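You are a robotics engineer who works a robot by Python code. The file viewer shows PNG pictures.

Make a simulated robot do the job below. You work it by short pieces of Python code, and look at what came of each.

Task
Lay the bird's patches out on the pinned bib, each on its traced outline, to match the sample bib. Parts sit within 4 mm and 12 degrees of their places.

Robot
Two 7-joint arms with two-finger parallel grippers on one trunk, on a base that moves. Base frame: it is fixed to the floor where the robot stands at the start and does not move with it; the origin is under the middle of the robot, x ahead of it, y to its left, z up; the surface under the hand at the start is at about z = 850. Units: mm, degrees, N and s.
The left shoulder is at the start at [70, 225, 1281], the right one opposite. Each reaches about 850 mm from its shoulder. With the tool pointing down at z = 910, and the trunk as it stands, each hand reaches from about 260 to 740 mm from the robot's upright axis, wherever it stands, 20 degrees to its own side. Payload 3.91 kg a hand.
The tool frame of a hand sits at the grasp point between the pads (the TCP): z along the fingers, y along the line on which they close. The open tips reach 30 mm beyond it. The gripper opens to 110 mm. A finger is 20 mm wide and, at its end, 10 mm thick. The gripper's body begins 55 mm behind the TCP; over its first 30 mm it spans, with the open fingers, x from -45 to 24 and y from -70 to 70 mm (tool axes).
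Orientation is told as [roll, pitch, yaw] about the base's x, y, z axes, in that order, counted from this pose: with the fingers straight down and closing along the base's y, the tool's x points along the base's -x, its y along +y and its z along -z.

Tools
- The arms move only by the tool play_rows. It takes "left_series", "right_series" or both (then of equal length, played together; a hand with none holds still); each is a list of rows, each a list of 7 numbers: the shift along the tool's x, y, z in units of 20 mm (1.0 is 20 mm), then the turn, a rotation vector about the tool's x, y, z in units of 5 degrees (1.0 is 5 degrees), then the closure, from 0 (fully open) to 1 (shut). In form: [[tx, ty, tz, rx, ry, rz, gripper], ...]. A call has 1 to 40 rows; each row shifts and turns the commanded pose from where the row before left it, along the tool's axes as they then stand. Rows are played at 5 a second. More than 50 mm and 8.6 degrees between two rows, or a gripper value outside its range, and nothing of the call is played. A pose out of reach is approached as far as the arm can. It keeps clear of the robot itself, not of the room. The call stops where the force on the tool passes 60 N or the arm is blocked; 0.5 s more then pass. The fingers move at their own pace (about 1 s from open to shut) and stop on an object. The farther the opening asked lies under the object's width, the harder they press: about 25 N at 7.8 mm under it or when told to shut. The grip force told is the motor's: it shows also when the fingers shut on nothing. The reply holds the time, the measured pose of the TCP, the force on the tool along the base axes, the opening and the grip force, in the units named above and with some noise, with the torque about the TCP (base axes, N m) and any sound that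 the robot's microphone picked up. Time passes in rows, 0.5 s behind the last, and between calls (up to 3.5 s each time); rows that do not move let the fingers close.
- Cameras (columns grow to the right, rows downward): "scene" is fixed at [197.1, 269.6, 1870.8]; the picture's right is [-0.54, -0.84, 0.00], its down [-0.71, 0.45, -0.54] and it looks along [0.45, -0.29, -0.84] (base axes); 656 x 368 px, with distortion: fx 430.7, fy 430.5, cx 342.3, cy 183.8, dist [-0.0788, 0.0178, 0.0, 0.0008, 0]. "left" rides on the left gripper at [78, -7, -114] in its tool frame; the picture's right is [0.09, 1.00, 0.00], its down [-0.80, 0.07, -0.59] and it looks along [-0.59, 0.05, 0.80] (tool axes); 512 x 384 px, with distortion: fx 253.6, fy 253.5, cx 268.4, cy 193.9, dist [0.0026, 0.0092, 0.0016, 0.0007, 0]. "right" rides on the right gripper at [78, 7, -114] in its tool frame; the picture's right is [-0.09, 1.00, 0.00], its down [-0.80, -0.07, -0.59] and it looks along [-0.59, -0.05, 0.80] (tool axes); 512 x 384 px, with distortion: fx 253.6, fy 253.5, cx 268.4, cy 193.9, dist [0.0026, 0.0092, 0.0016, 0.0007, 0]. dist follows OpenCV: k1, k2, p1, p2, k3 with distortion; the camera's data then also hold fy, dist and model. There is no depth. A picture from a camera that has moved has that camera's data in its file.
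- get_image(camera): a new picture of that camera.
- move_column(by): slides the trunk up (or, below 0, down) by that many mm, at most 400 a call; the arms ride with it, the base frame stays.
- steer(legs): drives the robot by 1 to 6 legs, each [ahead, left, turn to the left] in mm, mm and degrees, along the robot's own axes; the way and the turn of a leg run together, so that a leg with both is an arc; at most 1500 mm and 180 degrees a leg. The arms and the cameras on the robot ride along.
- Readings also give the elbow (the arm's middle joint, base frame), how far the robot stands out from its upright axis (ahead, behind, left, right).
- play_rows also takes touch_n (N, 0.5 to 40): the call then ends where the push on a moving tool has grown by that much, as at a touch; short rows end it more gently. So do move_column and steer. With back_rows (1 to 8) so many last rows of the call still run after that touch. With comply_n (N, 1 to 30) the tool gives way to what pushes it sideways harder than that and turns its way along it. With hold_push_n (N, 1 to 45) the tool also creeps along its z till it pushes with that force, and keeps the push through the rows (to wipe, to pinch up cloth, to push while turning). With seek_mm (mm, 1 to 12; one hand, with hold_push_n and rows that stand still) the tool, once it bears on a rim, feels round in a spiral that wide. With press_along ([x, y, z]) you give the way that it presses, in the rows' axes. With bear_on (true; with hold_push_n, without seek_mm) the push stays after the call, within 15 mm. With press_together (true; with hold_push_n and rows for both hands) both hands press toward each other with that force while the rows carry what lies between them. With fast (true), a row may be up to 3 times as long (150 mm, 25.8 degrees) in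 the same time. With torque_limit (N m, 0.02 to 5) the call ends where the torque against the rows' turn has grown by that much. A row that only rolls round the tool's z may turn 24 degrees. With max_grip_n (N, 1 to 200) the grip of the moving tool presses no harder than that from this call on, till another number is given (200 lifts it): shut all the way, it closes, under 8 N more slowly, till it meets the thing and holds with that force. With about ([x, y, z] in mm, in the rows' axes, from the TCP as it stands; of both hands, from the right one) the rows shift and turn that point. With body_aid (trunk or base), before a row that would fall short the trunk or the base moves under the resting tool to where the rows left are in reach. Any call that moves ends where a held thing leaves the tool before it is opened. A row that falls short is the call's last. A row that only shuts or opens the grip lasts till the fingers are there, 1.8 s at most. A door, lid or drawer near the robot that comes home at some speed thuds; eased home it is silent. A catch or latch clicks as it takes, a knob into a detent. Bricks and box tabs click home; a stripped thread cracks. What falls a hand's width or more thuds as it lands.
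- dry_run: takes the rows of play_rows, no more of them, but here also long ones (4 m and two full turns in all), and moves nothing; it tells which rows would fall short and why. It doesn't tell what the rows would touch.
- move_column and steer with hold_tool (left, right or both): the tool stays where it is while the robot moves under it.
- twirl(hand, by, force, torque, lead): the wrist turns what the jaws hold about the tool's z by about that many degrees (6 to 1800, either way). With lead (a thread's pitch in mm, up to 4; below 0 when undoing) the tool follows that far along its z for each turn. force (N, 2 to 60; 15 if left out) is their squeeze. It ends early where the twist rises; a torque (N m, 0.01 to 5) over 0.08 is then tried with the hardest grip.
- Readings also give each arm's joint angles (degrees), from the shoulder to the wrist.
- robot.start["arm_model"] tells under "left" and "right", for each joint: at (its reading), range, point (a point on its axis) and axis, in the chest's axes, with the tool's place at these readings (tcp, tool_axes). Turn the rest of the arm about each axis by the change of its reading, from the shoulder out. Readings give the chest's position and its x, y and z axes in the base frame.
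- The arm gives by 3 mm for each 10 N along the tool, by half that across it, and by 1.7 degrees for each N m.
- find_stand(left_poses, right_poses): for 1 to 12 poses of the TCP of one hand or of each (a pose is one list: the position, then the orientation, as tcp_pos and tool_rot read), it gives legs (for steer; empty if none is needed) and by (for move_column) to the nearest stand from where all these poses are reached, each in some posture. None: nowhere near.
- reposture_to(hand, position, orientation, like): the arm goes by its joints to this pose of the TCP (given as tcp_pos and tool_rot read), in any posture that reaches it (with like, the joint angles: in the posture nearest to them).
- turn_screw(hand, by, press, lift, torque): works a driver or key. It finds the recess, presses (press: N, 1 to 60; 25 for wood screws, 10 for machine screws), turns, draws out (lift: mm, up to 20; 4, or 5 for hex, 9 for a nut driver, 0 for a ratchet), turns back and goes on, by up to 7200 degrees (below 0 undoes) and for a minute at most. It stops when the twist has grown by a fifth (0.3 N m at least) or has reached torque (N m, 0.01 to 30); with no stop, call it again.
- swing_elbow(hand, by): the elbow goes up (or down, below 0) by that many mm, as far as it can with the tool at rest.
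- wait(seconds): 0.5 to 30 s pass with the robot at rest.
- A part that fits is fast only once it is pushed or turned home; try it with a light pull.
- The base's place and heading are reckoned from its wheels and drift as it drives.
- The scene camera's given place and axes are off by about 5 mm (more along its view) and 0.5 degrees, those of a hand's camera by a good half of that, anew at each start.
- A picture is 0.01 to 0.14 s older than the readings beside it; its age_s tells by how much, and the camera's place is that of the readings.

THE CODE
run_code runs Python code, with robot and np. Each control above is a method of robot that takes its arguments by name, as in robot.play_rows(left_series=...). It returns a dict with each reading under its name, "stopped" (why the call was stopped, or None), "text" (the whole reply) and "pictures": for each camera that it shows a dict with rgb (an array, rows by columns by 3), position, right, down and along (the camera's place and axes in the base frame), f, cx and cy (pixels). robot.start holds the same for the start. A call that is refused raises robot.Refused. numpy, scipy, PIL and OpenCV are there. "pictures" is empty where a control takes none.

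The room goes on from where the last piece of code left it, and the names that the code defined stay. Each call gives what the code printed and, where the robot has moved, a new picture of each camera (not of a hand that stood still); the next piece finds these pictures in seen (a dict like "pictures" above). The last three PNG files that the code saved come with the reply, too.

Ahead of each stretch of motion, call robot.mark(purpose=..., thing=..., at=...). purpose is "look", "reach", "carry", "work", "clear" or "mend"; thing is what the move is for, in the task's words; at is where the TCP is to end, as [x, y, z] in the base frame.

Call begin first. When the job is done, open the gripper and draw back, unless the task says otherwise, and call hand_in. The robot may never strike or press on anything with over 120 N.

Request:
begin()

```text
The code runs in /workdir/runs/start0.
t: 0.0
left_tcp_pos: [508.7, 43.2, 1159.5]
left_tool_rot: [0.1, 0.1, 0.0]
left_contact_force: [-0.1, -0.1, -0.2]
left_moment: [-0.05, -0.02, -0.04]
left_grip_width: 109.9
left_finger_force: 0.0
left_joint angles: [121.7, 13.4, -108.4, 83.4, -83.7, 31.5, 156.7]
left_elbow: [325.0, 275.7, 1431.4]
right_tcp_pos: [481.4, -352.2, 1181.4]
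right_tool_rot: [0.1, 0.0, 0.0]
right_contact_force: [-0.7, 0.2, -0.5]
right_moment: [0.01, 0.05, 0.03]
right_grip_width: 110.2
right_finger_force: 0.1
right_joint angles: [-27.5, 136.3, 29.5, 97.3, -76.4, 38.4, 125.2]
right_elbow: [185.4, -423.0, 1470.4]
trunk travel left (down, up): [-776.0, 164.0]
robot x, y, heading: [2.9, -0.7, -0.2]
stands out: [560.0, 265.0, 347.0, 507.0]
chest position: [4.3, -1.6, 1280.7]
chest axes: [[1.0, 0.0, -0.0043], [0.0, 1.0, 0.0013], [0.0043, -0.0013, 1.0]]
at 0 s; pictures: scene, right, left
```

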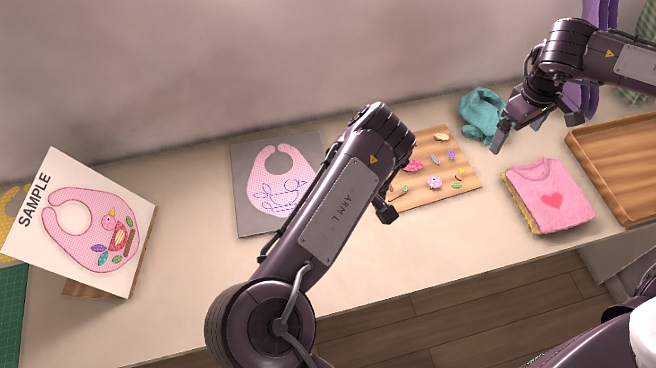

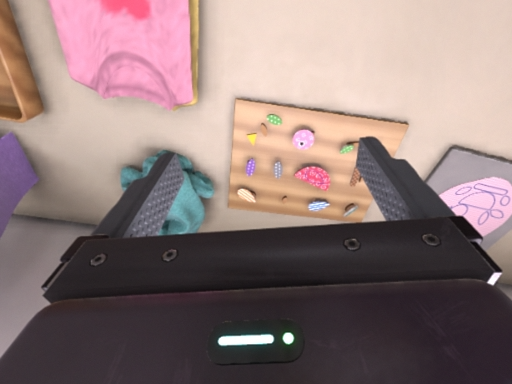

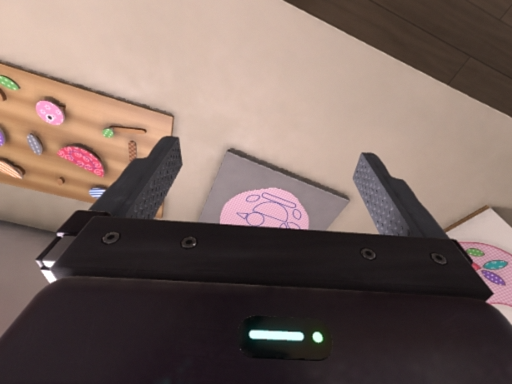

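```python
import cv2, os, pickle
from PIL import Image
print(robot.start.keys())
print(robot.start['text'])
P0=robot.start['pictures']
for k,p in P0.items():
    print(k,{a:(b if a!='rgb' else b.shape) for a,b in p.items()})
def save(img,name,s=1,box=None):
    if box is not None: img=img[box[1]:box[3],box[0]:box[2]]
    if s!=1: img=cv2.resize(img,None,fx=s,fy=s,interpolation=cv2.INTER_CUBIC)
    Image.fromarray(img).save(name)
save(P0['scene']['rgb'],'a.png',5,(0,130,200,310))
save(P0['scene']['rgb'],'b.png',4,(210,100,510,250))
save(P0['right']['rgb'],'c.png',4,(210,80,512,260))
print(robot.start['arm_model'])
```

```text
dict_keys(['stopped', 'text', 't', 'left_tcp_pos', 'left_tool_rot', 'left_contact_force', 'left_moment', 'left_grip_width', 'left_finger_force', 'left_joint angles', 'left_elbow', 'right_tcp_pos', 'right_tool_rot', 'right_contact_force', 'right_moment', 'right_grip_width', 'right_finger_force', 'right_joint angles', 'right_elbow', 'trunk travel left (down, up)', 'robot x, y, heading', 'stands out', 'chest position', 'chest axes', 'pictures', 'arm_model'])
t: 0.0
left_tcp_pos: [508.7, 43.2, 1159.5]
left_tool_rot: [0.1, 0.1, 0.0]
left_contact_force: [-0.1, -0.1, -0.2]
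left_moment: [-0.05, -0.02, -0.04]
left_grip_width: 109.9
left_finger_force: 0.0
left_joint angles: [121.7, 13.4, -108.4, 83.4, -83.7, 31.5, 156.7]
left_elbow: [325.0, 275.7, 1431.4]
right_tcp_pos: [481.4, -352.2, 1181.4]
right_tool_rot: [0.1, 0.0, 0.0]
right_contact_force: [-0.7, 0.2, -0.5]
right_moment: [0.01, 0.05, 0.03]
right_grip_width: 110.2
right_finger_force: 0.1
right_joint angles: [-27.5, 136.3, 29.5, 97.3, -76.4, 38.4, 125.2]
right_elbow: [185.4, -423.0, 1470.4]
trunk travel left (down, up): [-776.0, 164.0]
robot x, y, heading: [2.9, -0.7, -0.2]
stands out: [560.0, 265.0, 347.0, 507.0]
chest position: [4.3, -1.6, 1280.7]
chest axes: [[1.0, 0.0, -0.0043], [0.0, 1.0, 0.0013], [0.0043, -0.0013, 1.0]]
scene {'position': array([ 197.1,  269.6, 1870.8]), 'right': array([-0.5374, -0.8433,  0.    ]), 'down': array([-0.7103,  0.4527, -0.539 ]), 'along': array([ 0.4546, -0.2897, -0.8423]), 'f': 430.7, 'cx': 342.3, 'cy': 183.8, 'fy': 430.5, 'dist': array([-0.0788,  0.0178,  0.    ,  0.0008,  0.    ]), 'model': 'radial', 'age_s': 0.093, 'rgb': (368, 656, 3)}
right {'position': array([ 403.7, -345.7, 1294.8]), 'right': array([0.0881, 0.9961, 0.0033]), 'down': array([ 0.801 , -0.0728,  0.5941]), 'along': array([ 0.5921, -0.0497, -0.8043]), 'f': 253.6, 'cx': 268.4, 'cy': 193.9, 'fy': 253.5, 'dist': array([0.0026, 0.0092, 0.0016, 0.0007, 0.    ]), 'model': 'radial', 'age_s': 0.021, 'rgb': (384, 512, 3)}
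left {'position': array([ 432.2,   37. , 1272.6]), 'right': array([-8.730e-02,  9.961e-01,  6.000e-04]), 'down': array([0.8025, 0.0699, 0.5925]), 'along': array([ 0.5901,  0.0522, -0.8056]), 'f': 253.6, 'cx': 268.4, 'cy': 193.9, 'fy': 253.5, 'dist': array([0.0026, 0.0092, 0.0016, 0.0007, 0.    ]), 'model': 'radial', 'age_s': 0.024, 'rgb': (384, 512, 3)}
{'left': {'at': [121.69, 13.43, -108.36, 83.37, -83.71, 31.53, 156.66], 'range': [[-66.0, 170.0], [-23.0, 147.0], [-147.0, 147.0], [2.0, 144.0], [-84.0, 84.0], [-115.0, 115.0], [-172.0, 172.0]], 'point': [[64.5, 156.7, 0.3], [64.5, 226.7, 0.2], [138.8, 247.6, 46.5], [319.2, 278.1, 151.5], [462.1, 31.1, 136.6], [498.6, 46.6, 72.9], [499.0, 46.5, 17.9]], 'axis': [[0.0, -1.0, 0.0013], [-0.529, 0.0011, 0.8486], [-0.8254, -0.233, -0.5142], [0.4399, 0.3053, -0.8445], [-0.7791, -0.338, -0.528], [-0.3958, 0.9183, -0.0039], [-0.007, 0.0013, 1.0]], 'slides': [False, False, False, False, False, False, False], 'tcp': [499.9, 46.3, -117.1], 'tool_axes': [[-1.0, 0.0003, -0.007], [0.0003, 1.0, -0.0013], [0.007, -0.0013, -1.0]]}, 'right': {'at': [-27.54, 136.34, 29.52, 97.29, -76.4, 38.44, 125.23], 'range': [[-66.0, 170.0], [-23.0, 147.0], [-147.0, 147.0], [2.0, 144.0], [-84.0, 84.0], [-115.0, 115.0], [-172.0, 172.0]], 'point': [[64.5, -153.3, 0.7], [64.5, -223.3, 0.8], [94.4, -285.4, 58.7], [182.6, -423.1, 191.9], [442.3, -310.2, 153.7], [469.7, -348.4, 95.3], [470.1, -348.5, 40.3]], 'axis': [[0.0, -1.0, 0.0013], [-0.8886, 0.0006, 0.4586], [0.3318, -0.6896, 0.6438], [-0.1624, 0.6305, 0.759], [0.4469, -0.6388, 0.6262], [0.8168, 0.5768, 0.0055], [0.0078, -0.0015, -1.0]], 'slides': [False, False, False, False, False, False, False], 'tcp': [471.1, -348.7, -94.7], 'tool_axes': [[-1.0, 0.0001, -0.0078], [0.0001, 1.0, -0.0015], [0.0078, -0.0015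, -1.0]]}}
at 0 s; pictures: a.png, b.png, c.png
```

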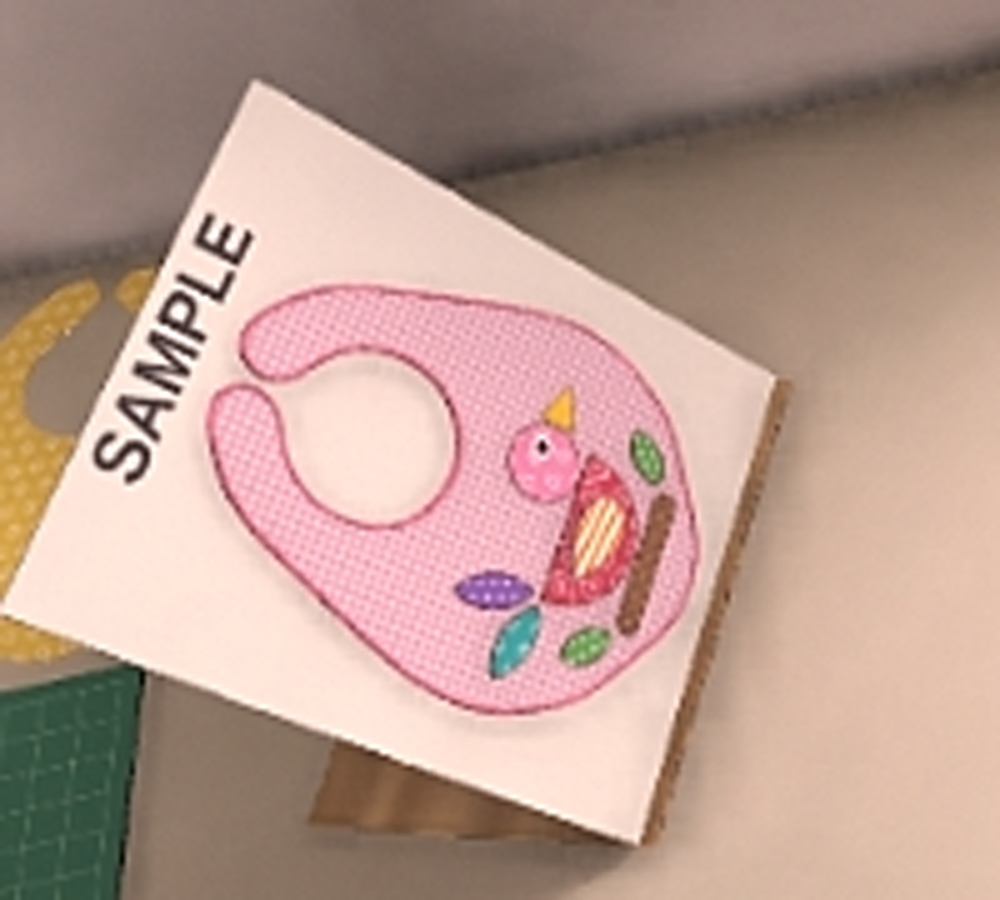

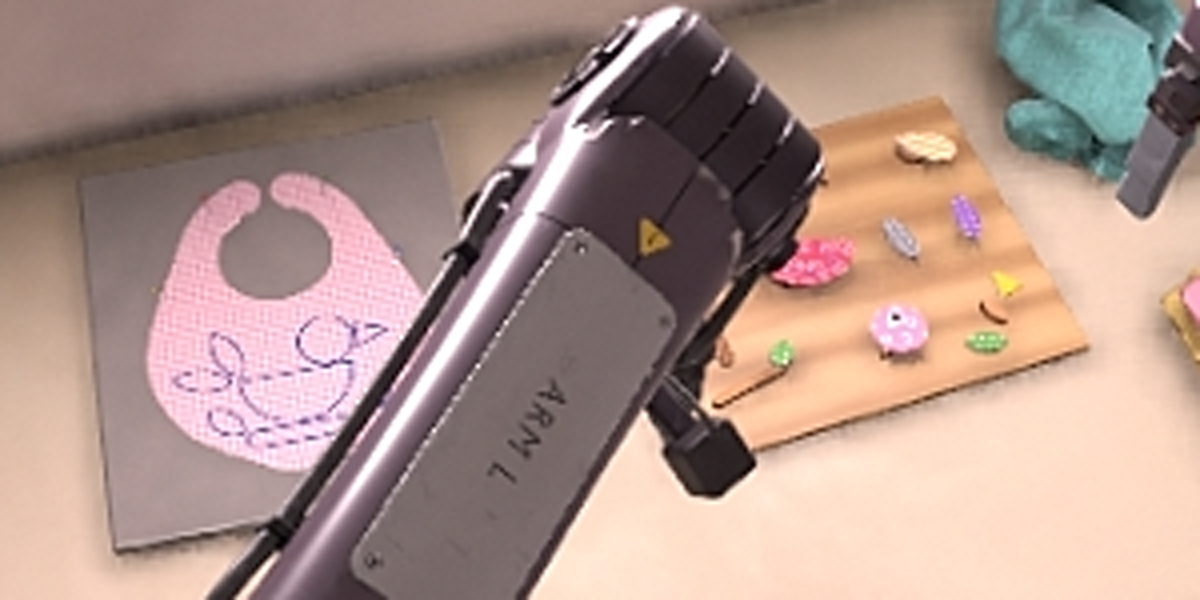

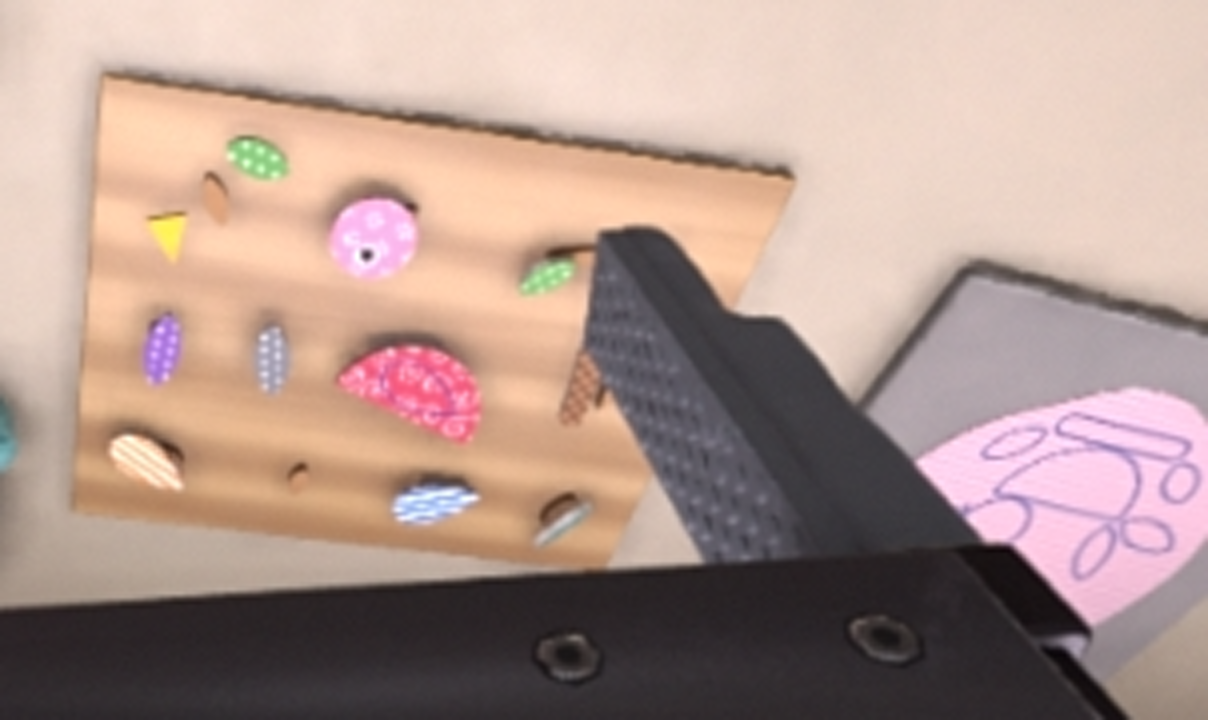

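```python
from scipy.spatial.transform import Rotation as Rot
def camK(p): return np.array([[p['f'],0,p['cx']],[0,p['fy'],p['cy']],[0,0,1.]])
def camR(p):
    R=np.array([p['right'],p['down'],p['along']],float).T
    u,s,vt=np.linalg.svd(R); return u@vt
def ray(p,uv):
    uv=np.array(uv,float).reshape(-1,1,2)
    n=cv2.undistortPoints(uv,camK(p),np.array(p['dist'],float)).reshape(-1,2)
    return (camR(p)@np.c_[n,np.ones(len(n))].T).T
def bp(p,uv,z):
    d=ray(p,uv); o=np.array(p['position'],float)
    return o+d*((z-o[2])/d[:,2])[:,None]
def proj(p,X):
    X=np.array(X,float).reshape(-1,3)
    c=(X-np.array(p['position']))@camR(p)
    x=c[:,0]/c[:,2]; y=c[:,1]/c[:,2]
    k1,k2,p1,p2,k3=p['dist']; r2=x*x+y*y
    f=1+k1*r2+k2*r2*r2+k3*r2**3
    xd=x*f+2*p1*x*y+p2*(r2+2*x*x); yd=y*f+p1*(r2+2*y*y)+2*p2*x*y
    return np.c_[p['f']*xd+p['cx'],p['fy']*yd+p['cy']]
def ortho(p,x0,x1,y0,y1,z,s=3):
    # picture up = +x, left = +y
    xs=x1-(np.arange(int((x1-x0)*s))+.5)/s; ys=y1-(np.arange(int((y1-y0)*s))+.5)/s
    Y,X=np.meshgrid(ys,xs)
    uv=proj(p,np.c_[X.ravel(),Y.ravel(),np.full(X.size,z)]).astype(np.float32)
    return cv2.remap(p['rgb'],uv[:,0].reshape(X.shape),uv[:,1].reshape(X.shape),cv2.INTER_CUBIC)
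def tri(obs):
    A=np.zeros((3,3));b=np.zeros(3);L=[]
    for p,uv in obs:
        d=ray(p,uv)[0]; d/=np.linalg.norm(d); M=np.eye(3)-np.outer(d,d); A+=M;b+=M@p['position'];L.append((M,p['position']))
    X=np.linalg.solve(A,b)
    return X,[round(float(np.linalg.norm(M@(X-o))),1) for M,o in L]
save(P0['left']['rgb'],'a.png',5,(0,50,200,230))
save(P0['left']['rgb'],'b.png',4,(190,130,512,320))
S,R_,L_=P0['scene'],P0['right'],P0['left']
print('eye',tri([(S,(210+896/4,100+317/4)),(R_,(210+366/4,80+255/4)),(L_,(48.5,117.5))]))
print('boardcorner',tri([(S,(210+1087/4,100+346/4)),(R_,(210+104/4,80+76/4))]))
print('boardcorner',tri([(L_,(173,116)),(R_,(210+795/4,80+180/4))]))
print('mat',tri([(L_,(228,151)),(R_,(210+970/4,80+272/4))]))
print('mat',tri([(L_,(349,200)),(S,(210+116/4,100+548/4))]))
save(np.vstack([ortho(S,400,850,-400,400,860,1.3),ortho(R_,400,850,-400,400,860,1.3)]),'c.png')
```

```text
eye (array([ 609.7405299 , -301.25835475,  868.38367346]), [4.2, 0.6, 3.8])
boardcorner (array([ 528.06839353, -411.01874463,  846.22338183]), [1.8, 1.8])
boardcorner (array([ 593.79212907, -108.96760735,  855.16212492]), [2.6, 2.6])
mat (array([648.13527293, -17.44784705, 857.10305783]), [1.1, 1.1])
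mat (array([752.73597804, 237.31761482, 843.47032883]), [4.4, 4.4])
at 0 s; pictures: a.png, b.png, c.png
```

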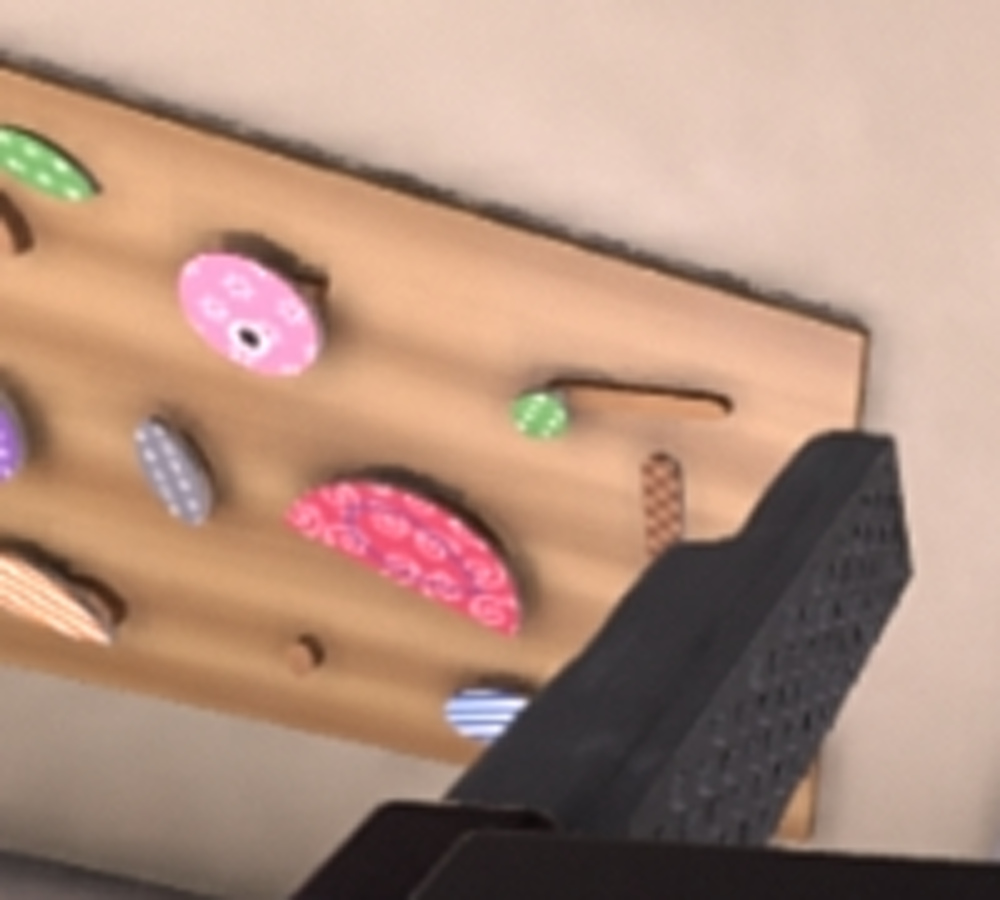

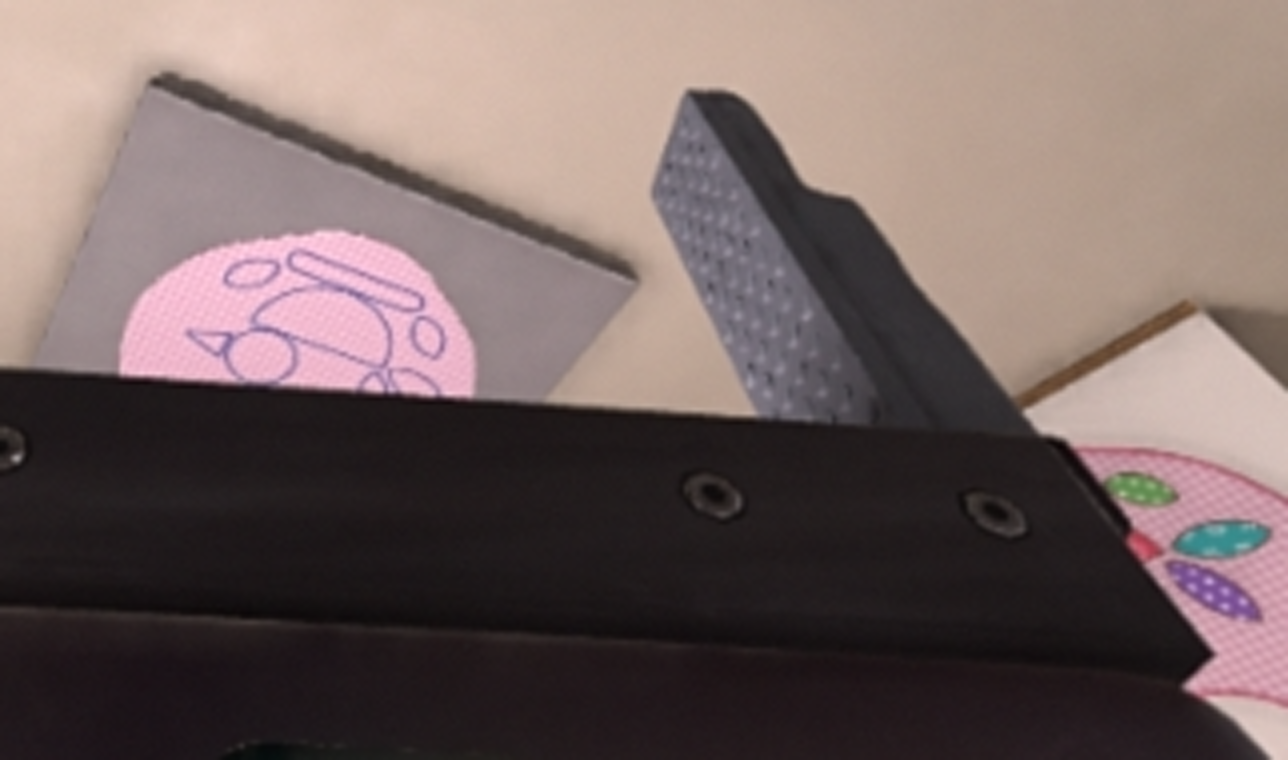

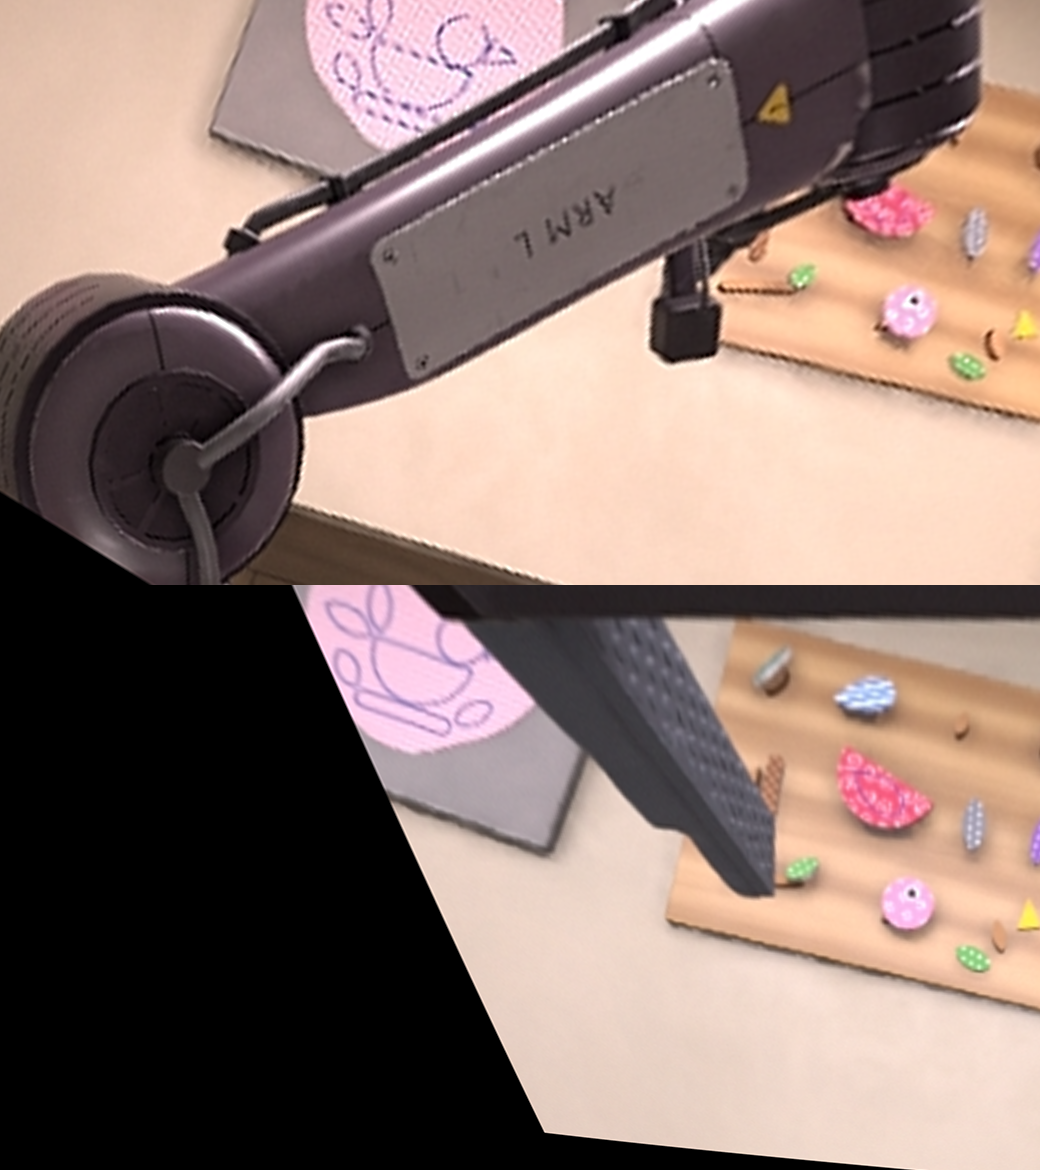

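```python
np.set_printoptions(precision=1,suppress=True,linewidth=160)
print('edge',bp(S,[(130,366),(200,347),(330,315),(450,282),(570,247),(650,226)],850))
print('back',bp(S,[(100,165),(300,122),(500,82)],850))
print('panel floor',bp(S,[(598,283),(612,300)],0))
print('purple',bp(S,[(565,112),(590,120)],850), bp(R_,[(37,178),(10,133)],850))
print('sample',bp(S,[(128,299),(157,206),(62,294)],850))
pz={'leafA':(257,158),'beak':(168,235),'head':(373,238),'leafB':(548,276),'purple':(163,350),'grey':(271,358),'body':(415,390),'branch':(580,390),'wing':(145,460),'bluewing':(433,503),'teal':(562,523)}
src={k:bp(R_,[(210+v[0]/4,80+v[1]/4)],862)[0] for k,v in pz.items()}
for k in src: print(k,src[k])
tz={'leafR':(1015,442),'branch':(1125,436),'leafL':(1180,483),'teal':(1148,535),'purple':(1094,552),'body':(1080,485),'head':(990,520)}
tgt={k:bp(R_,[(210+v[0]/4,80+v[1]/4)],862)[0] for k,v in tz.items()}
for k in tgt: print(k,tgt[k])
poses=[[*src[k][:2],890,0,0,-20] for k in ['leafA','wing','teal','leafB']]+[[*tgt[k][:2],890,0,0,-20] for k in ['teal','purple','leafR']]
poses=[[float(x) for x in p] for p in poses]
print(robot.find_stand(left_poses=poses)['text'])
print(robot.find_stand(right_poses=poses)['text'])
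save(S['rgb'],'a.png',4,(400,0,656,200))
save(S['rgb'],'b.png',4,(380,190,656,368))
```

```text
edge [[ 592.7  590.1  850. ]
 [ 547.9  434.7  850. ]
 [ 452.3  141.6  850. ]
 [ 361.5 -151.   850. ]
 [ 260.7 -479.4  850. ]
 [ 178.5 -719.2  850. ]]
back [[1191.2  490.5  850. ]
 [1011.   -93.2  850. ]
 [ 806.2 -748.8  850. ]]
panel floor [[  114.7 -1075.9     0. ]
 [   23.9 -1067.1     0. ]]
purple [[ 594.  -835.5  850. ]
 [ 526.7 -879.9  850. ]] [[ 646.5 -844.8  850. ]
 [ 549.6 -831.2  850. ]]
sample [[747.6 543.1 850. ]
 [962.  389.9 850. ]
 [848.9 685.4 850. ]]
leafA [ 562.3 -348.1  862. ]
beak [ 594.6 -391.3  862. ]
head [ 604.5 -297.9  862. ]
leafB [ 631.1 -216.3  862. ]
purple [ 654.7 -401.4  862. ]
grey [ 664.1 -348.7  862. ]
body [ 689.4 -277.3  862. ]
branch [ 696.9 -194.1  862. ]
wing [ 720.9 -419.6  862. ]
bluewing [ 764.4 -266.2  862. ]
teal [ 785.3 -194.1  862. ]
leafR [749.9  35.6 862. ]
branch [750.8  90.1 862. ]
leafL [785.6 132.  862. ]
teal [822.6 131.5 862. ]
purple [833.4 107.4 862. ]
body [782.5  80.3 862. ]
head [803.9  41.4 862. ]
legs: [[225.0, -225.0, 0.0], [0.0, 0.0, -30.0]]
by: 0.0
legs: [[300.0, 150.0, 0.0]]
by: 0.0
at 0 s; pictures: scene, a.png, b.png
```

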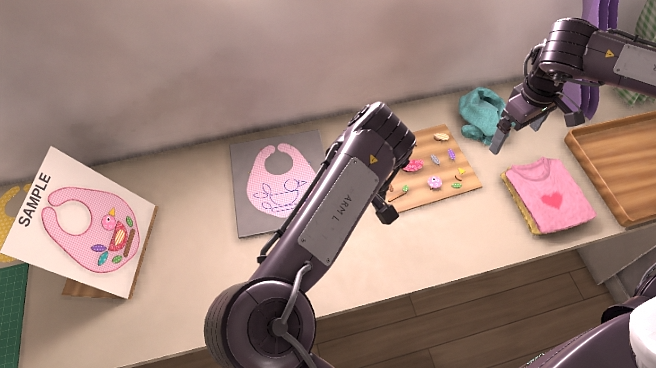

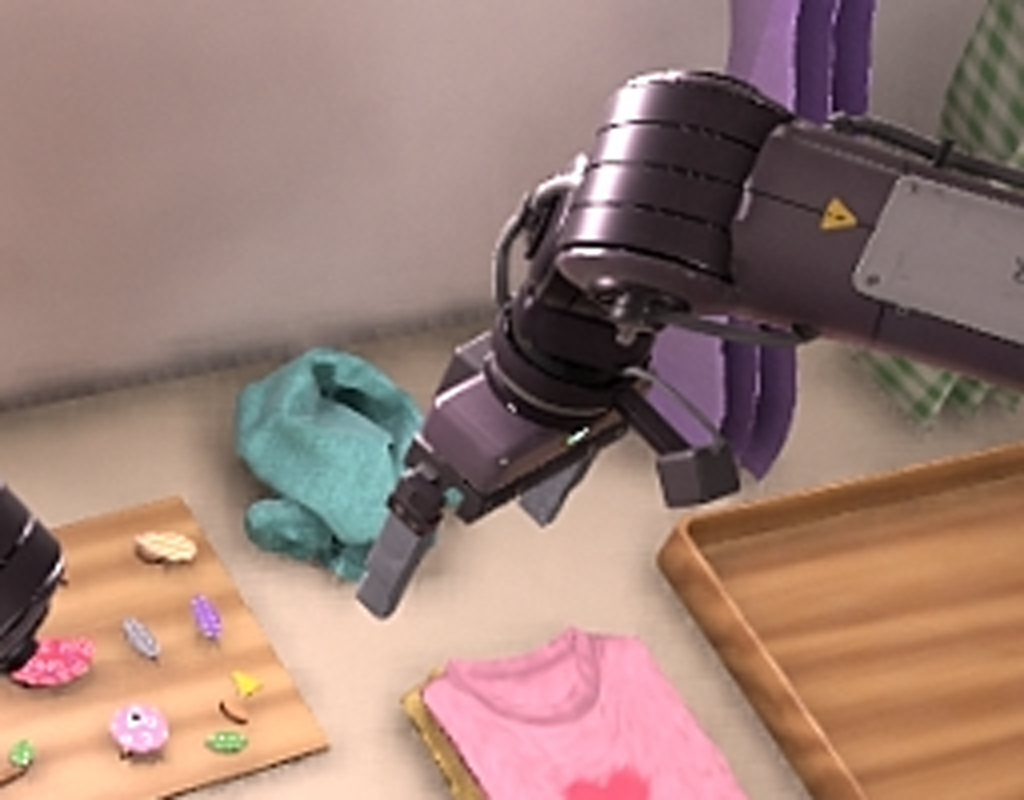

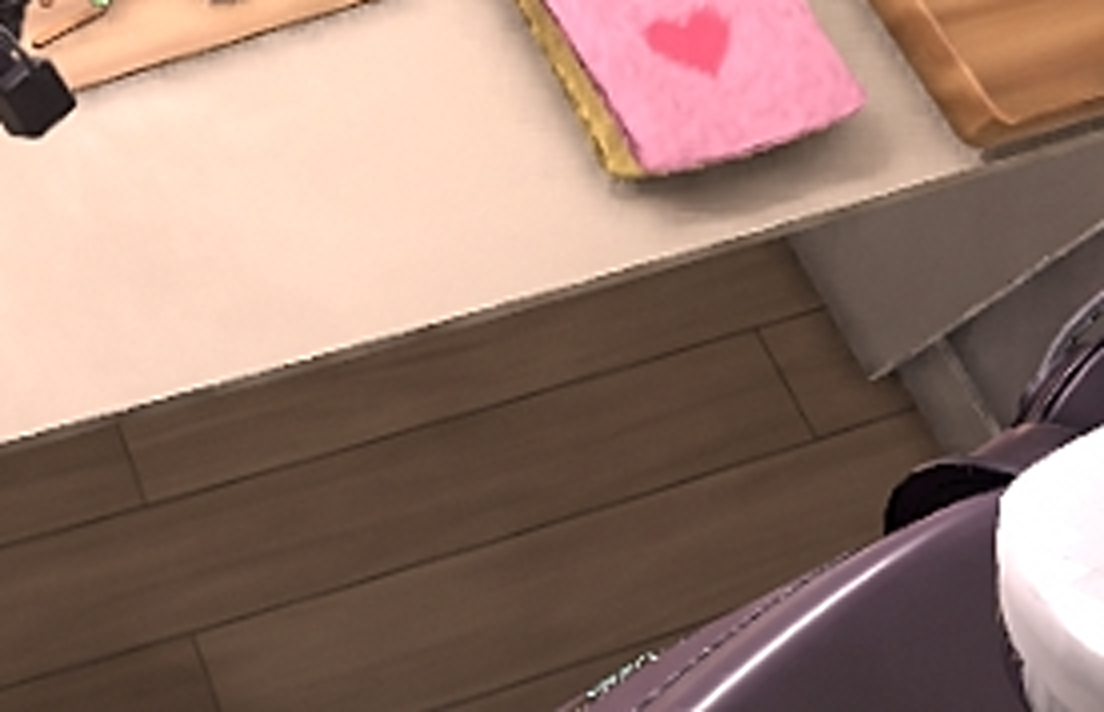

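```python
from scipy.optimize import least_squares, minimize
AM=robot.start['arm_model']
def rotm(a,t):
    K=np.array([[0,-a[2],a[1]],[a[2],0,-a[0]],[-a[1],a[0],0]]); return np.eye(3)+np.sin(t)*K+(1-np.cos(t))*K@K
AMn={h:{k:np.array(v,float) for k,v in AM[h].items()} for h in AM}
def fk(h,q):
    m=AMn[h]; R=np.eye(3); t=np.zeros(3); el=None
    for i in range(7):
        a=m['axis'][i]/np.linalg.norm(m['axis'][i]); p=m['point'][i]
        if i==3: el=R@p+t
        Ri=rotm(a,np.radians(q[i]-m['at'][i])); t=t+R@(p-Ri@p); R=R@Ri
    return R@m['tcp']+t, R@m['tool_axes'].T, el
R0=np.diag([-1.,1,-1])
def toolR(rpy): return Rot.from_euler('xyz',rpy,degrees=True).as_matrix()@R0
def ikm(h,P,zax,q0):
    rg=AMn[h]['range'][:6]
    def eq(x):
        p,R,_=fk(h,list(x[:6]*50)+[0]); return np.r_[(p-P)/300,(R[:,2]-zax)[:2]]
    r=minimize(lambda x:-x[6],np.r_[np.array(q0[:6])/50,0],constraints=[{'type':'eq','fun':eq},{'type':'ineq','fun':lambda x:np.r_[x[:6]-rg[:,0]/50-x[6],rg[:,1]/50-x[:6]-x[6]]}],method='SLSQP',options={'maxiter':60})
    ok=np.abs(eq(r.x)).max()<0.003
    q=r.x[:6]*50; p,R,el=fk(h,list(q)+[0])
    yaw0=np.degrees(np.arctan2(-R[1,0],-R[0,0]))
    return ok,r.x[6]*50,q,yaw0,el
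pts=[src['leafA'],src['wing'],src['teal'],tgt['teal'],tgt['leafR']]
n=np.array([np.cos(np.radians(-17.3)),np.sin(np.radians(-17.3))]); l=np.array([-n[1],n[0]])
import time
for h,(a,b,hd,dz) in [('left',(190,-100,-17,0)),('left',(190,-100,-17,-100)),('left',(200,-130,-30,0)),('right',(190,280,-17,0)),('right',(190,280,-17,-100)),('right',(200,280,0,0))]:
    o=a*n+b*l; print(h,o,hd,dz)
    for P in pts:
        Pc=rotm([0,0,1],np.radians(-hd))@(np.array([P[0]-o[0],P[1]-o[1],890-1281-dz]))
        ok,m,q,y0,el=ikm(h,Pc,np.array([0,0,-1.]),AM[h]['at'])
        print('  ',Pc,ok,round(m,1),q,'midyaw',round(y0+hd),el)
```

```text
left [ 151.7 -152. ] -17 0
   [ 450.1  -67.5 -391. ] True 17.7 [  88.5   -5.3 -114.6   72.3  -66.3    6.1] midyaw -186 [361.3 181.1 -14.3]
   [ 622.6  -89.5 -391. ] False -1.6970207073729556e+16 [  73.8  -27.4 -186.5    6.6    0.7   67.8] midyaw 134 [316.2  90.6 -92.1]
   [ 618.3  145.  -391. ] True 21.4 [  88.     6.3 -125.6   43.   -62.6   23.9] midyaw -150 [364.  243.6 -20.6]
   [ 558.8  467.3 -391. ] True 22.2 [  89.2   43.4 -124.8   48.8  -61.8   21.9] midyaw -118 [293.6 420.9 -13.7]
   [ 517.2  354.3 -391. ] True 23.1 [  94.6   48.2 -123.9   78.3  -60.9    9. ] midyaw -139 [277.2 439.1   7. ]
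left [ 151.7 -152. ] -17 -100
   [ 450.1  -67.5 -291. ] True 18.8 [ 106.1   -4.2 -115.9   82.3  -65.2   19.6] midyaw -194 [352.8 186.7  75.5]
   [ 622.6  -89.5 -291. ] True -22.5 [  93.   -30.7 -169.5   21.2  -26.4   69.6] midyaw 157 [321.4  70.5  -4.9]
   [ 618.3  145.  -291. ] True 18.2 [ 102.5    9.4 -128.8   55.   -65.8   30.8] midyaw -155 [358.4 260.5  53.7]
   [ 558.8  467.3 -291. ] True 14.6 [ 106.1   46.1 -132.4   57.9  -69.4   25.4] midyaw -119 [278.2 432.6  48.7]
   [ 517.2  354.3 -291. ] True 16.0 [ 112.7   49.5 -131.    85.9  -68.    16.2] midyaw -141 [259.5 445.2  68.3]
left [ 152.3 -183.6] -30 0
   [ 437.3   62.6 -391. ] True 24.8 [  95.5   16.5 -122.2   95.3  -59.2    2.8] midyaw -198 [356.6 295.6  18.9]
   [ 610.5   79.9 -391. ] True 20.8 [  87.1   -2.  -126.2   39.3  -63.2   25.2] midyaw -168 [362.9 199.9 -25.3]
   [ 553.5  307.4 -391. ] True 23.3 [  93.2   37.7 -123.7   70.5  -60.7   12.6] midyaw -155 [312.3 397.    3.9]
   [ 423.   608.1 -391. ] True 22.1 [  92.8   70.3 -124.9   60.2  -61.9   16.1] midyaw -114 [181.6 503.6  -5.4]
   [ 407.9  488.6 -391. ] True 21.0 [  98.9   76.  -126.    88.5  -63.     2.8] midyaw -132 [153.5 513.9   2.3]
right [264.7 210.8] -17 0
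   [ 448.1 -447.5 -391. ] True 7.8 [-58.2 139.2   0.2  91.5 -22.2  22.4] midyaw 118 [ 267.4 -419.4  104.7]
   [ 620.6 -469.5 -391. ] True -23.0 [-89.  156.1  -0.4  35.7  -0.1  55.4] midyaw 139 [ 339.1 -344.9  -13.3]
   [ 616.3 -235.  -391. ] True -18.3 [-84.3 165.3  36.5  54.2 -46.7  32.8] midyaw 123 [ 357.7 -288.2   15.5]
   [ 556.8   87.3 -391. ] True -58.0 [-91.  205.   36.8  36.1 -51.5  39.6] midyaw 149 [331.  -85.6 -19.1]
   [ 515.2  -25.7 -391. ] True -25.8 [-91.8 172.8  65.8  69.8 -66.4   6.7] midyaw 137 [ 364.1 -242.9  -15.6]
right [264.7 210.8] -17 -100
   [ 448.1 -447.5 -291. ] True 23.5 [-42.5 123.5  14.6  95.7 -55.2  21. ] midyaw 102 [ 193.  -470.5  113.7]
   [ 620.6 -469.5 -291. ] True -7.0 [-73.  154.    7.1  46.2 -26.7  56.9] midyaw 117 [ 328.8 -352.7   62.3]
   [ 616.3 -235.  -291. ] True -11.7 [-77.7 158.7  53.2  57.4 -68.3  26.9] midyaw 110 [ 345.7 -317.2   51. ]
   [ 556.8   87.3 -291. ] True -53.1 [-81.6 200.1  55.8  40.3 -70.4  33.2] midyaw 137 [ 339.2 -104.9   30.8]
   [ 515.2  -25.7 -291. ] True -21.4 [-87.4 168.4  80.3  75.  -81.8   5.1] midyaw 136 [ 362.1 -264.6   12.3]
right [274.2 207.9] 0 0
   [ 288.1 -555.9 -391. ] True 9.4 [-56.6  74.4  41.3  93.7 -74.6  -9.5] midyaw 81 [  16.2 -515.8  -49. ]
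   [ 446.7 -627.5 -391. ] True -5.1 [-71.1 131.8  -6.5  59.9 -10.6  42.5] midyaw 125 [ 258.3 -448.3   47.4]
   [ 511.1 -402.  -391. ] True -0.0 [-66.  147.    9.   82.  -24.1  27.5] midyaw 141 [ 303.6 -384.    86.9]
   [ 548.4  -76.3 -391. ] True -22.9 [-88.9 169.9  59.3  66.6 -62.1  12.9] midyaw 149 [ 363.  -259.2   -2.3]
   [ 475.7 -172.3 -391. ] True -8.1 [-74.1 155.1  40.2  95.8 -46.1  10.6] midyaw 159 [ 335.4 -337.8   63.3]
at 0 s; pictures: none, as the robot has not moved
```

```python
robot.mark(purpose="reach",thing="bird's patches on the board",at=[615,-398,1160])
r=robot.steer(legs=[[198,-140,-30]])
print(r['text'])
```

```text
t: 2.6
left_tcp_pos: [617.9, -400.3, 1159.2]
left_tool_rot: [0.2, 0.2, -30.0]
left_contact_force: [-0.2, -0.5, -0.2]
left_moment: [0.03, -0.02, 0.05]
left_grip_width: 109.9
left_finger_force: 0.1
left_joint angles: [121.7, 13.4, -108.4, 83.3, -83.8, 31.6, 156.6]
left_elbow: [573.5, -103.0, 1431.5]
right_tcp_pos: [396.0, -728.3, 1179.9]
right_tool_rot: [0.1, 0.2, -30.0]
right_contact_force: [0.1, 0.2, -0.6]
right_moment: [-0.01, 0.0, -0.03]
right_grip_width: 110.2
right_finger_force: 0.1
right_joint angles: [-27.5, 136.3, 29.5, 97.3, -76.4, 38.5, 125.2]
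right_elbow: [103.3, -645.5, 1471.9]
trunk travel left (down, up): [-776.0, 164.0]
robot x, y, heading: [151.6, -181.7, -30.0]
stands out: [561.0, 265.0, 346.0, 508.0]
chest position: [158.0, -187.9, 1280.6]
chest axes: [[0.8661, -0.4998, -0.0047], [0.4998, 0.8661, 0.0019], [0.0031, -0.004, 1.0]]
at 3 s; pictures: scene, right, left
```

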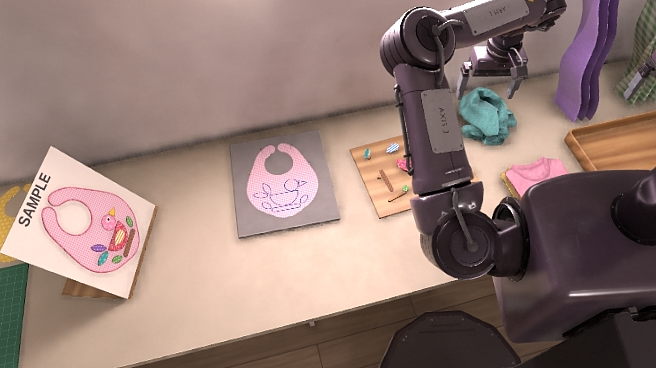

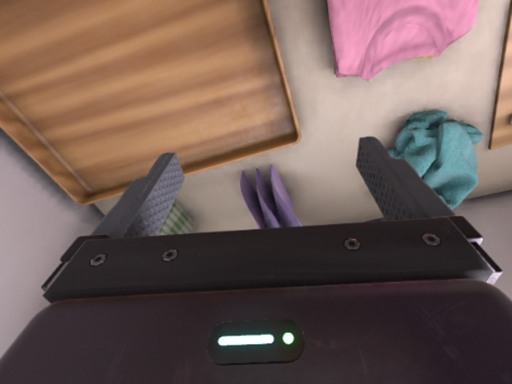

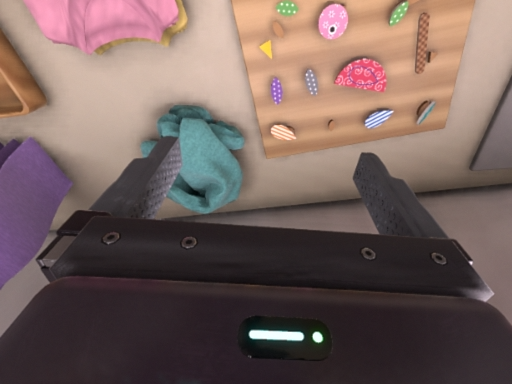

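```python
P1=dict(seen); last=r
def shot(cam='left',n=6):
    ps=[robot.get_image(camera=cam)['pictures'][cam] for i in range(n)]
    p=dict(ps[-1]); p['rgb']=np.mean([q['rgb'].astype(float) for q in ps],0).round().astype(np.uint8)
    for k in ['position','right','down','along']: p[k]=np.mean([q[k] for q in ps],0)
    p['sd']=np.std([q['position'] for q in ps],0)
    return p
g=robot.get_image(camera='left'); print(g.keys(), g['text'])
L1=shot(); S1=shot('scene')
print(L1['sd'])
save(L1['rgb'],'a.png',5,(230,0,480,170))
save(S1['rgb'],'b.png',6,(225,120,430,245))
save(ortho(S1,690,900,-30,200,858,4),'c.png')
```

```text
dict_keys(['stopped', 'text', 'taken', 'pictures']) taken
[0. 0. 0.]
at 3 s; pictures: a.png, b.png, c.png
```

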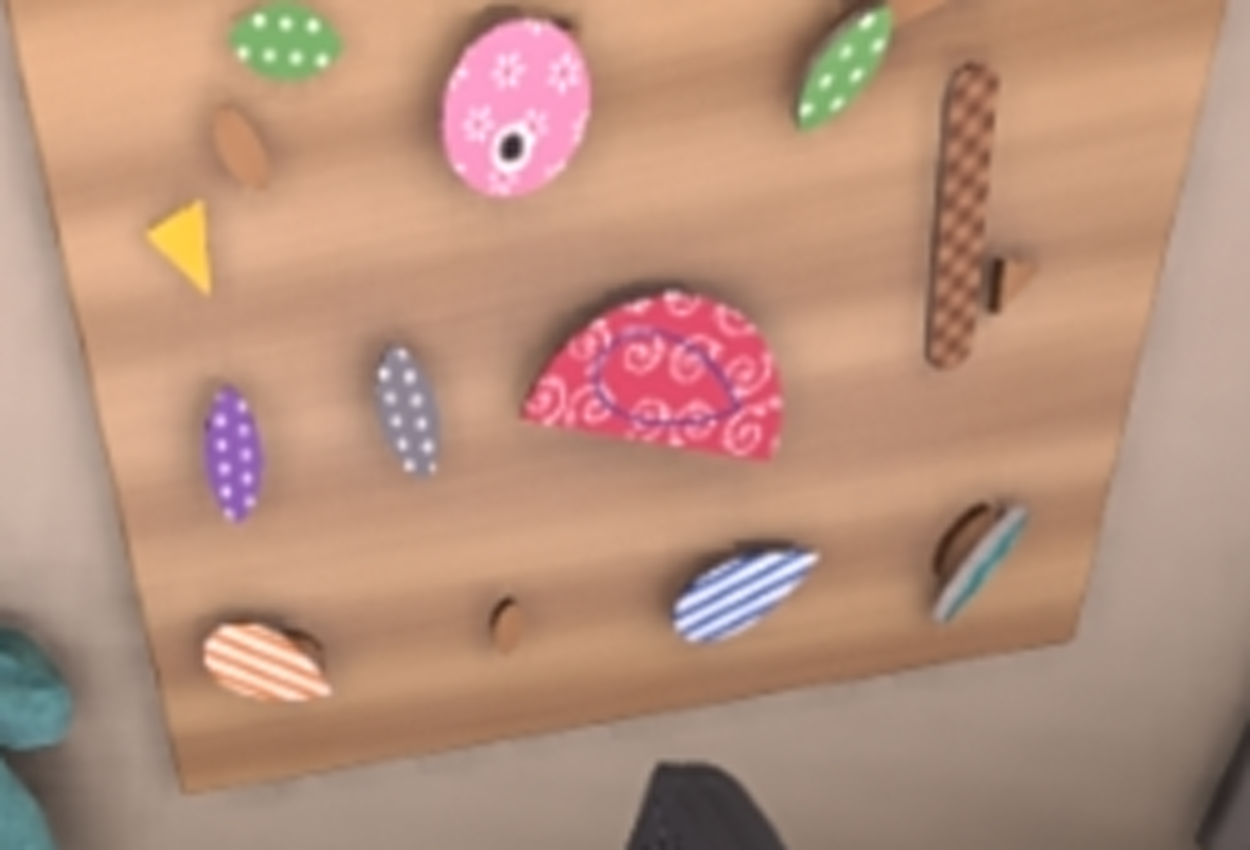

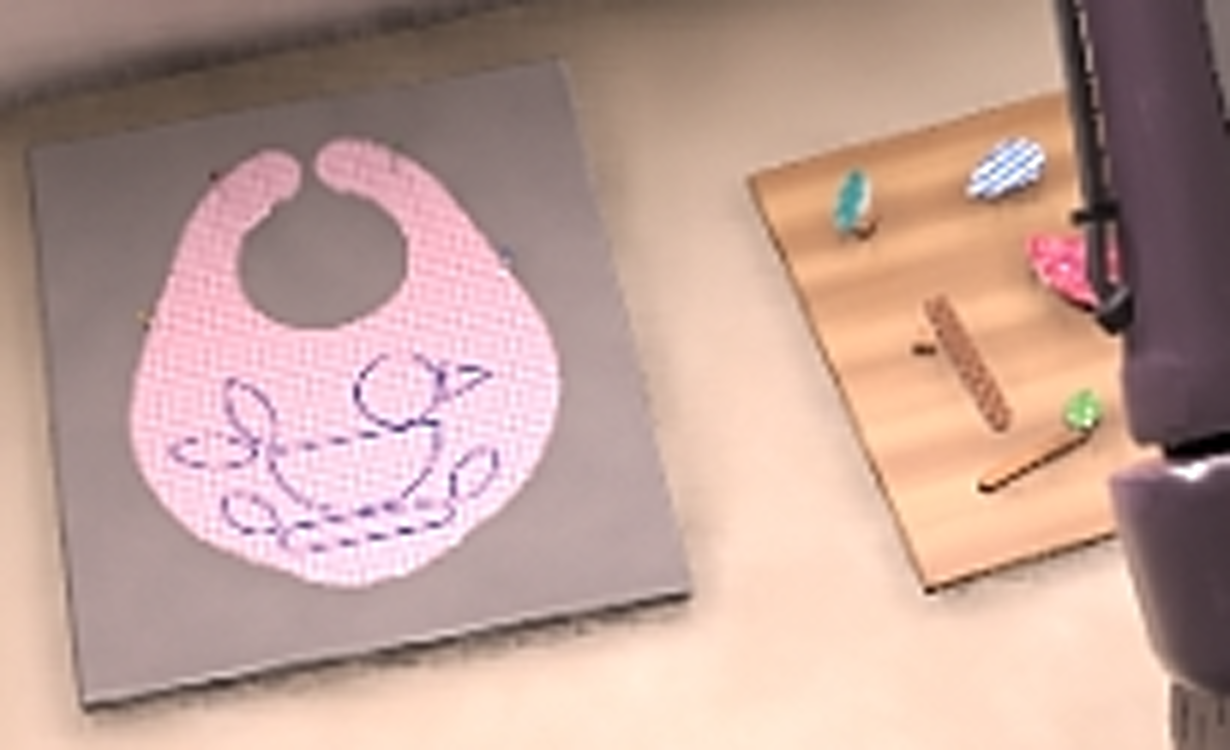

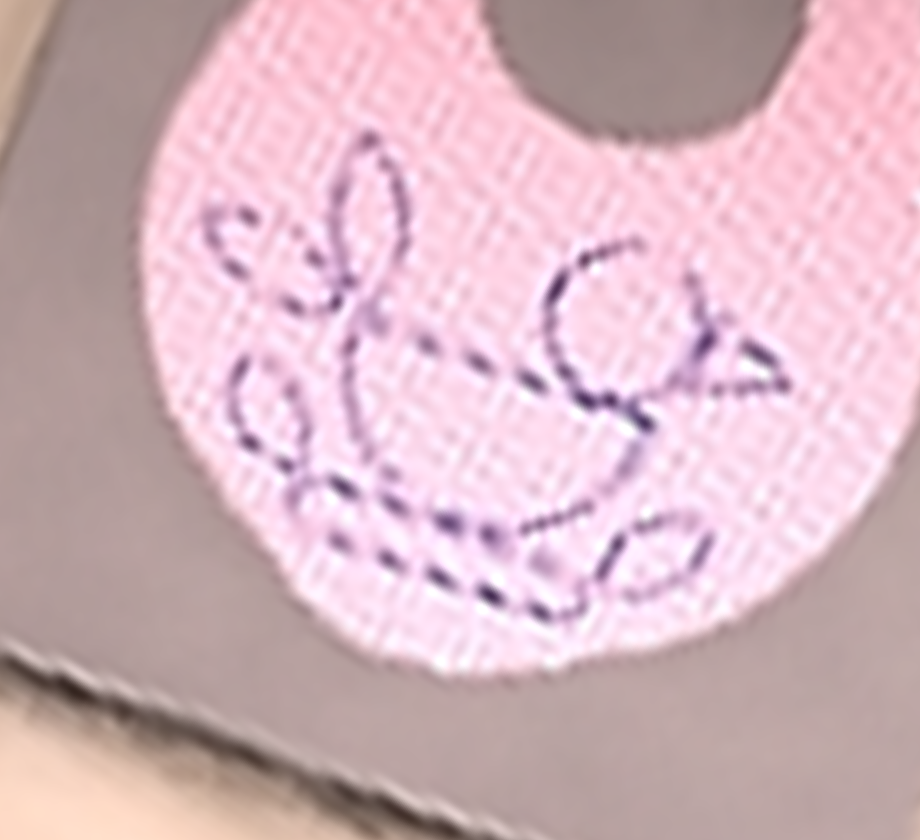

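```python
from scipy.spatial.transform import Slerp
from scipy.ndimage import gaussian_filter1d
def cur(): return np.array(last['left_tcp_pos'],float), toolR(last['left_tool_rot'])
G=[0.0]
def clo(w): return float(np.clip(1-w/110.,0,1))
def mkrows(wps,g=None,v=40,w=8.0,smooth=0.5,start=None,gspan=(0,1)):
    p,R=cur() if start is None else start
    Ps=[p]+[np.array(a[0],float) for a in wps]; Rs=[R]
    for a in wps: Rs.append(Rs[-1] if a[1] is None else (a[1] if np.ndim(a[1])==2 else toolR(a[1] if np.ndim(a[1]) else [0,0,a[1]])))
    T=[0]
    for i in range(len(wps)):
        vv=wps[i][2] if len(wps[i])>2 else v
        T.append(T[-1]+max(np.linalg.norm(Ps[i+1]-Ps[i])/vv,np.degrees(Rot.from_matrix(Rs[i].T@Rs[i+1]).magnitude())/w,1e-3))
    T=np.array(T); n=int(np.ceil(T[-1]+0.9)); 
    wt=np.ones(n); 
    if n>1: wt[0]=wt[-1]=0.55
    ts=np.minimum(np.cumsum(wt)/wt.sum()*T[-1],T[-1])
    Ps=np.array(Ps); sl=Slerp(T,Rot.from_matrix(np.array(Rs)))
    def pos(t):
        h=min(smooth,t,T[-1]-t); tt=np.linspace(t-h,t+h,9)
        return np.array([np.interp(tt,T,Ps[:,k]).mean() for k in range(3)])
    rows=[]; g0=G[0]; g1=g0 if g is None else g
    for i,t in enumerate(ts):
        pn=pos(t); Rn=sl(t).as_matrix()
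        f=np.clip(((i+1)/n-gspan[0])/(gspan[1]-gspan[0]),0,1)
        rows.append([*map(float,R.T@(pn-p)/20),*map(float,np.degrees(Rot.from_matrix(R.T@Rn).as_rotvec())/5),float(g1 if f>0 else g0)])
        p,R=pn,Rn
    return rows
def rep(r):
    print('t',r['t'],'stop',r['stopped'],'pos',r['left_tcp_pos'],'rot',r['left_tool_rot'],'F',r['left_contact_force'],'w',r['left_grip_width'],'gf',r['left_finger_force'],'q',r['left_joint angles'])
    for ln in r['text'].split('\n'):
        if not ln.startswith(('t:','left_','right_','trunk','robot x','stands','chest')): print('  >>',ln)
def play(rows,**kw):
    global last
    for i in range(0,len(rows),40):
        last=robot.play_rows(left_series=rows[i:i+40],**kw); G[0]=rows[i:i+40][-1][6]; rep(last)
        if last['stopped']: break
    return last
def dry(rows): print(len(rows),robot.dry_run(left_series=rows[:40])['text'])
print(bp(L1,[(230+147/5,235/5),(230+203/5,200/5),(230+209/5,296/5)],860))
print(bp(R_,[(210+148/4,80+218/4),(210+187/4,80+212/4),(210+176/4,80+264/4)],860))
rows=mkrows([([596,-385,985],-92)],g=clo(50))
dry(rows)
```

```text
[[ 581.3 -396.1  860. ]
 [ 580.3 -378.1  860. ]
 [ 602.8 -386.5  860. ]]
[[ 586.4 -399.5  860. ]
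 [ 585.2 -381.5  860. ]
 [ 610.3 -389.6  860. ]]
9 every row is in reach
at 3 s; pictures: scene
```

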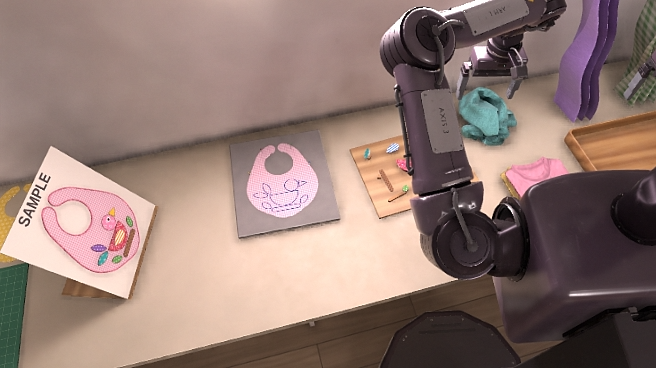

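```python
robot.mark(purpose="reach",thing="beak patch",at=[591,-387,888])
play(mkrows([([593,-380,975],-88)],g=clo(42)))
L2=shot(); L2['tcp']=cur()
save(L2['rgb'],'a.png',2.5,(0,0,512,260))
```

```text
t 5.7 stop None pos [591.3, -378.5, 977.3] rot [-0.1, -0.1, -87.9] F [-0.3, 0.1, 0.5] w 41.7 gf 0.0 q [109.6, 14.1, -122.9, 95.7, -60.1, 16.0, 112.5]
  >> left joints allow a turn about the tool's z of: [300.0, -70.0]
at 6 s; pictures: scene, left, a.png
```

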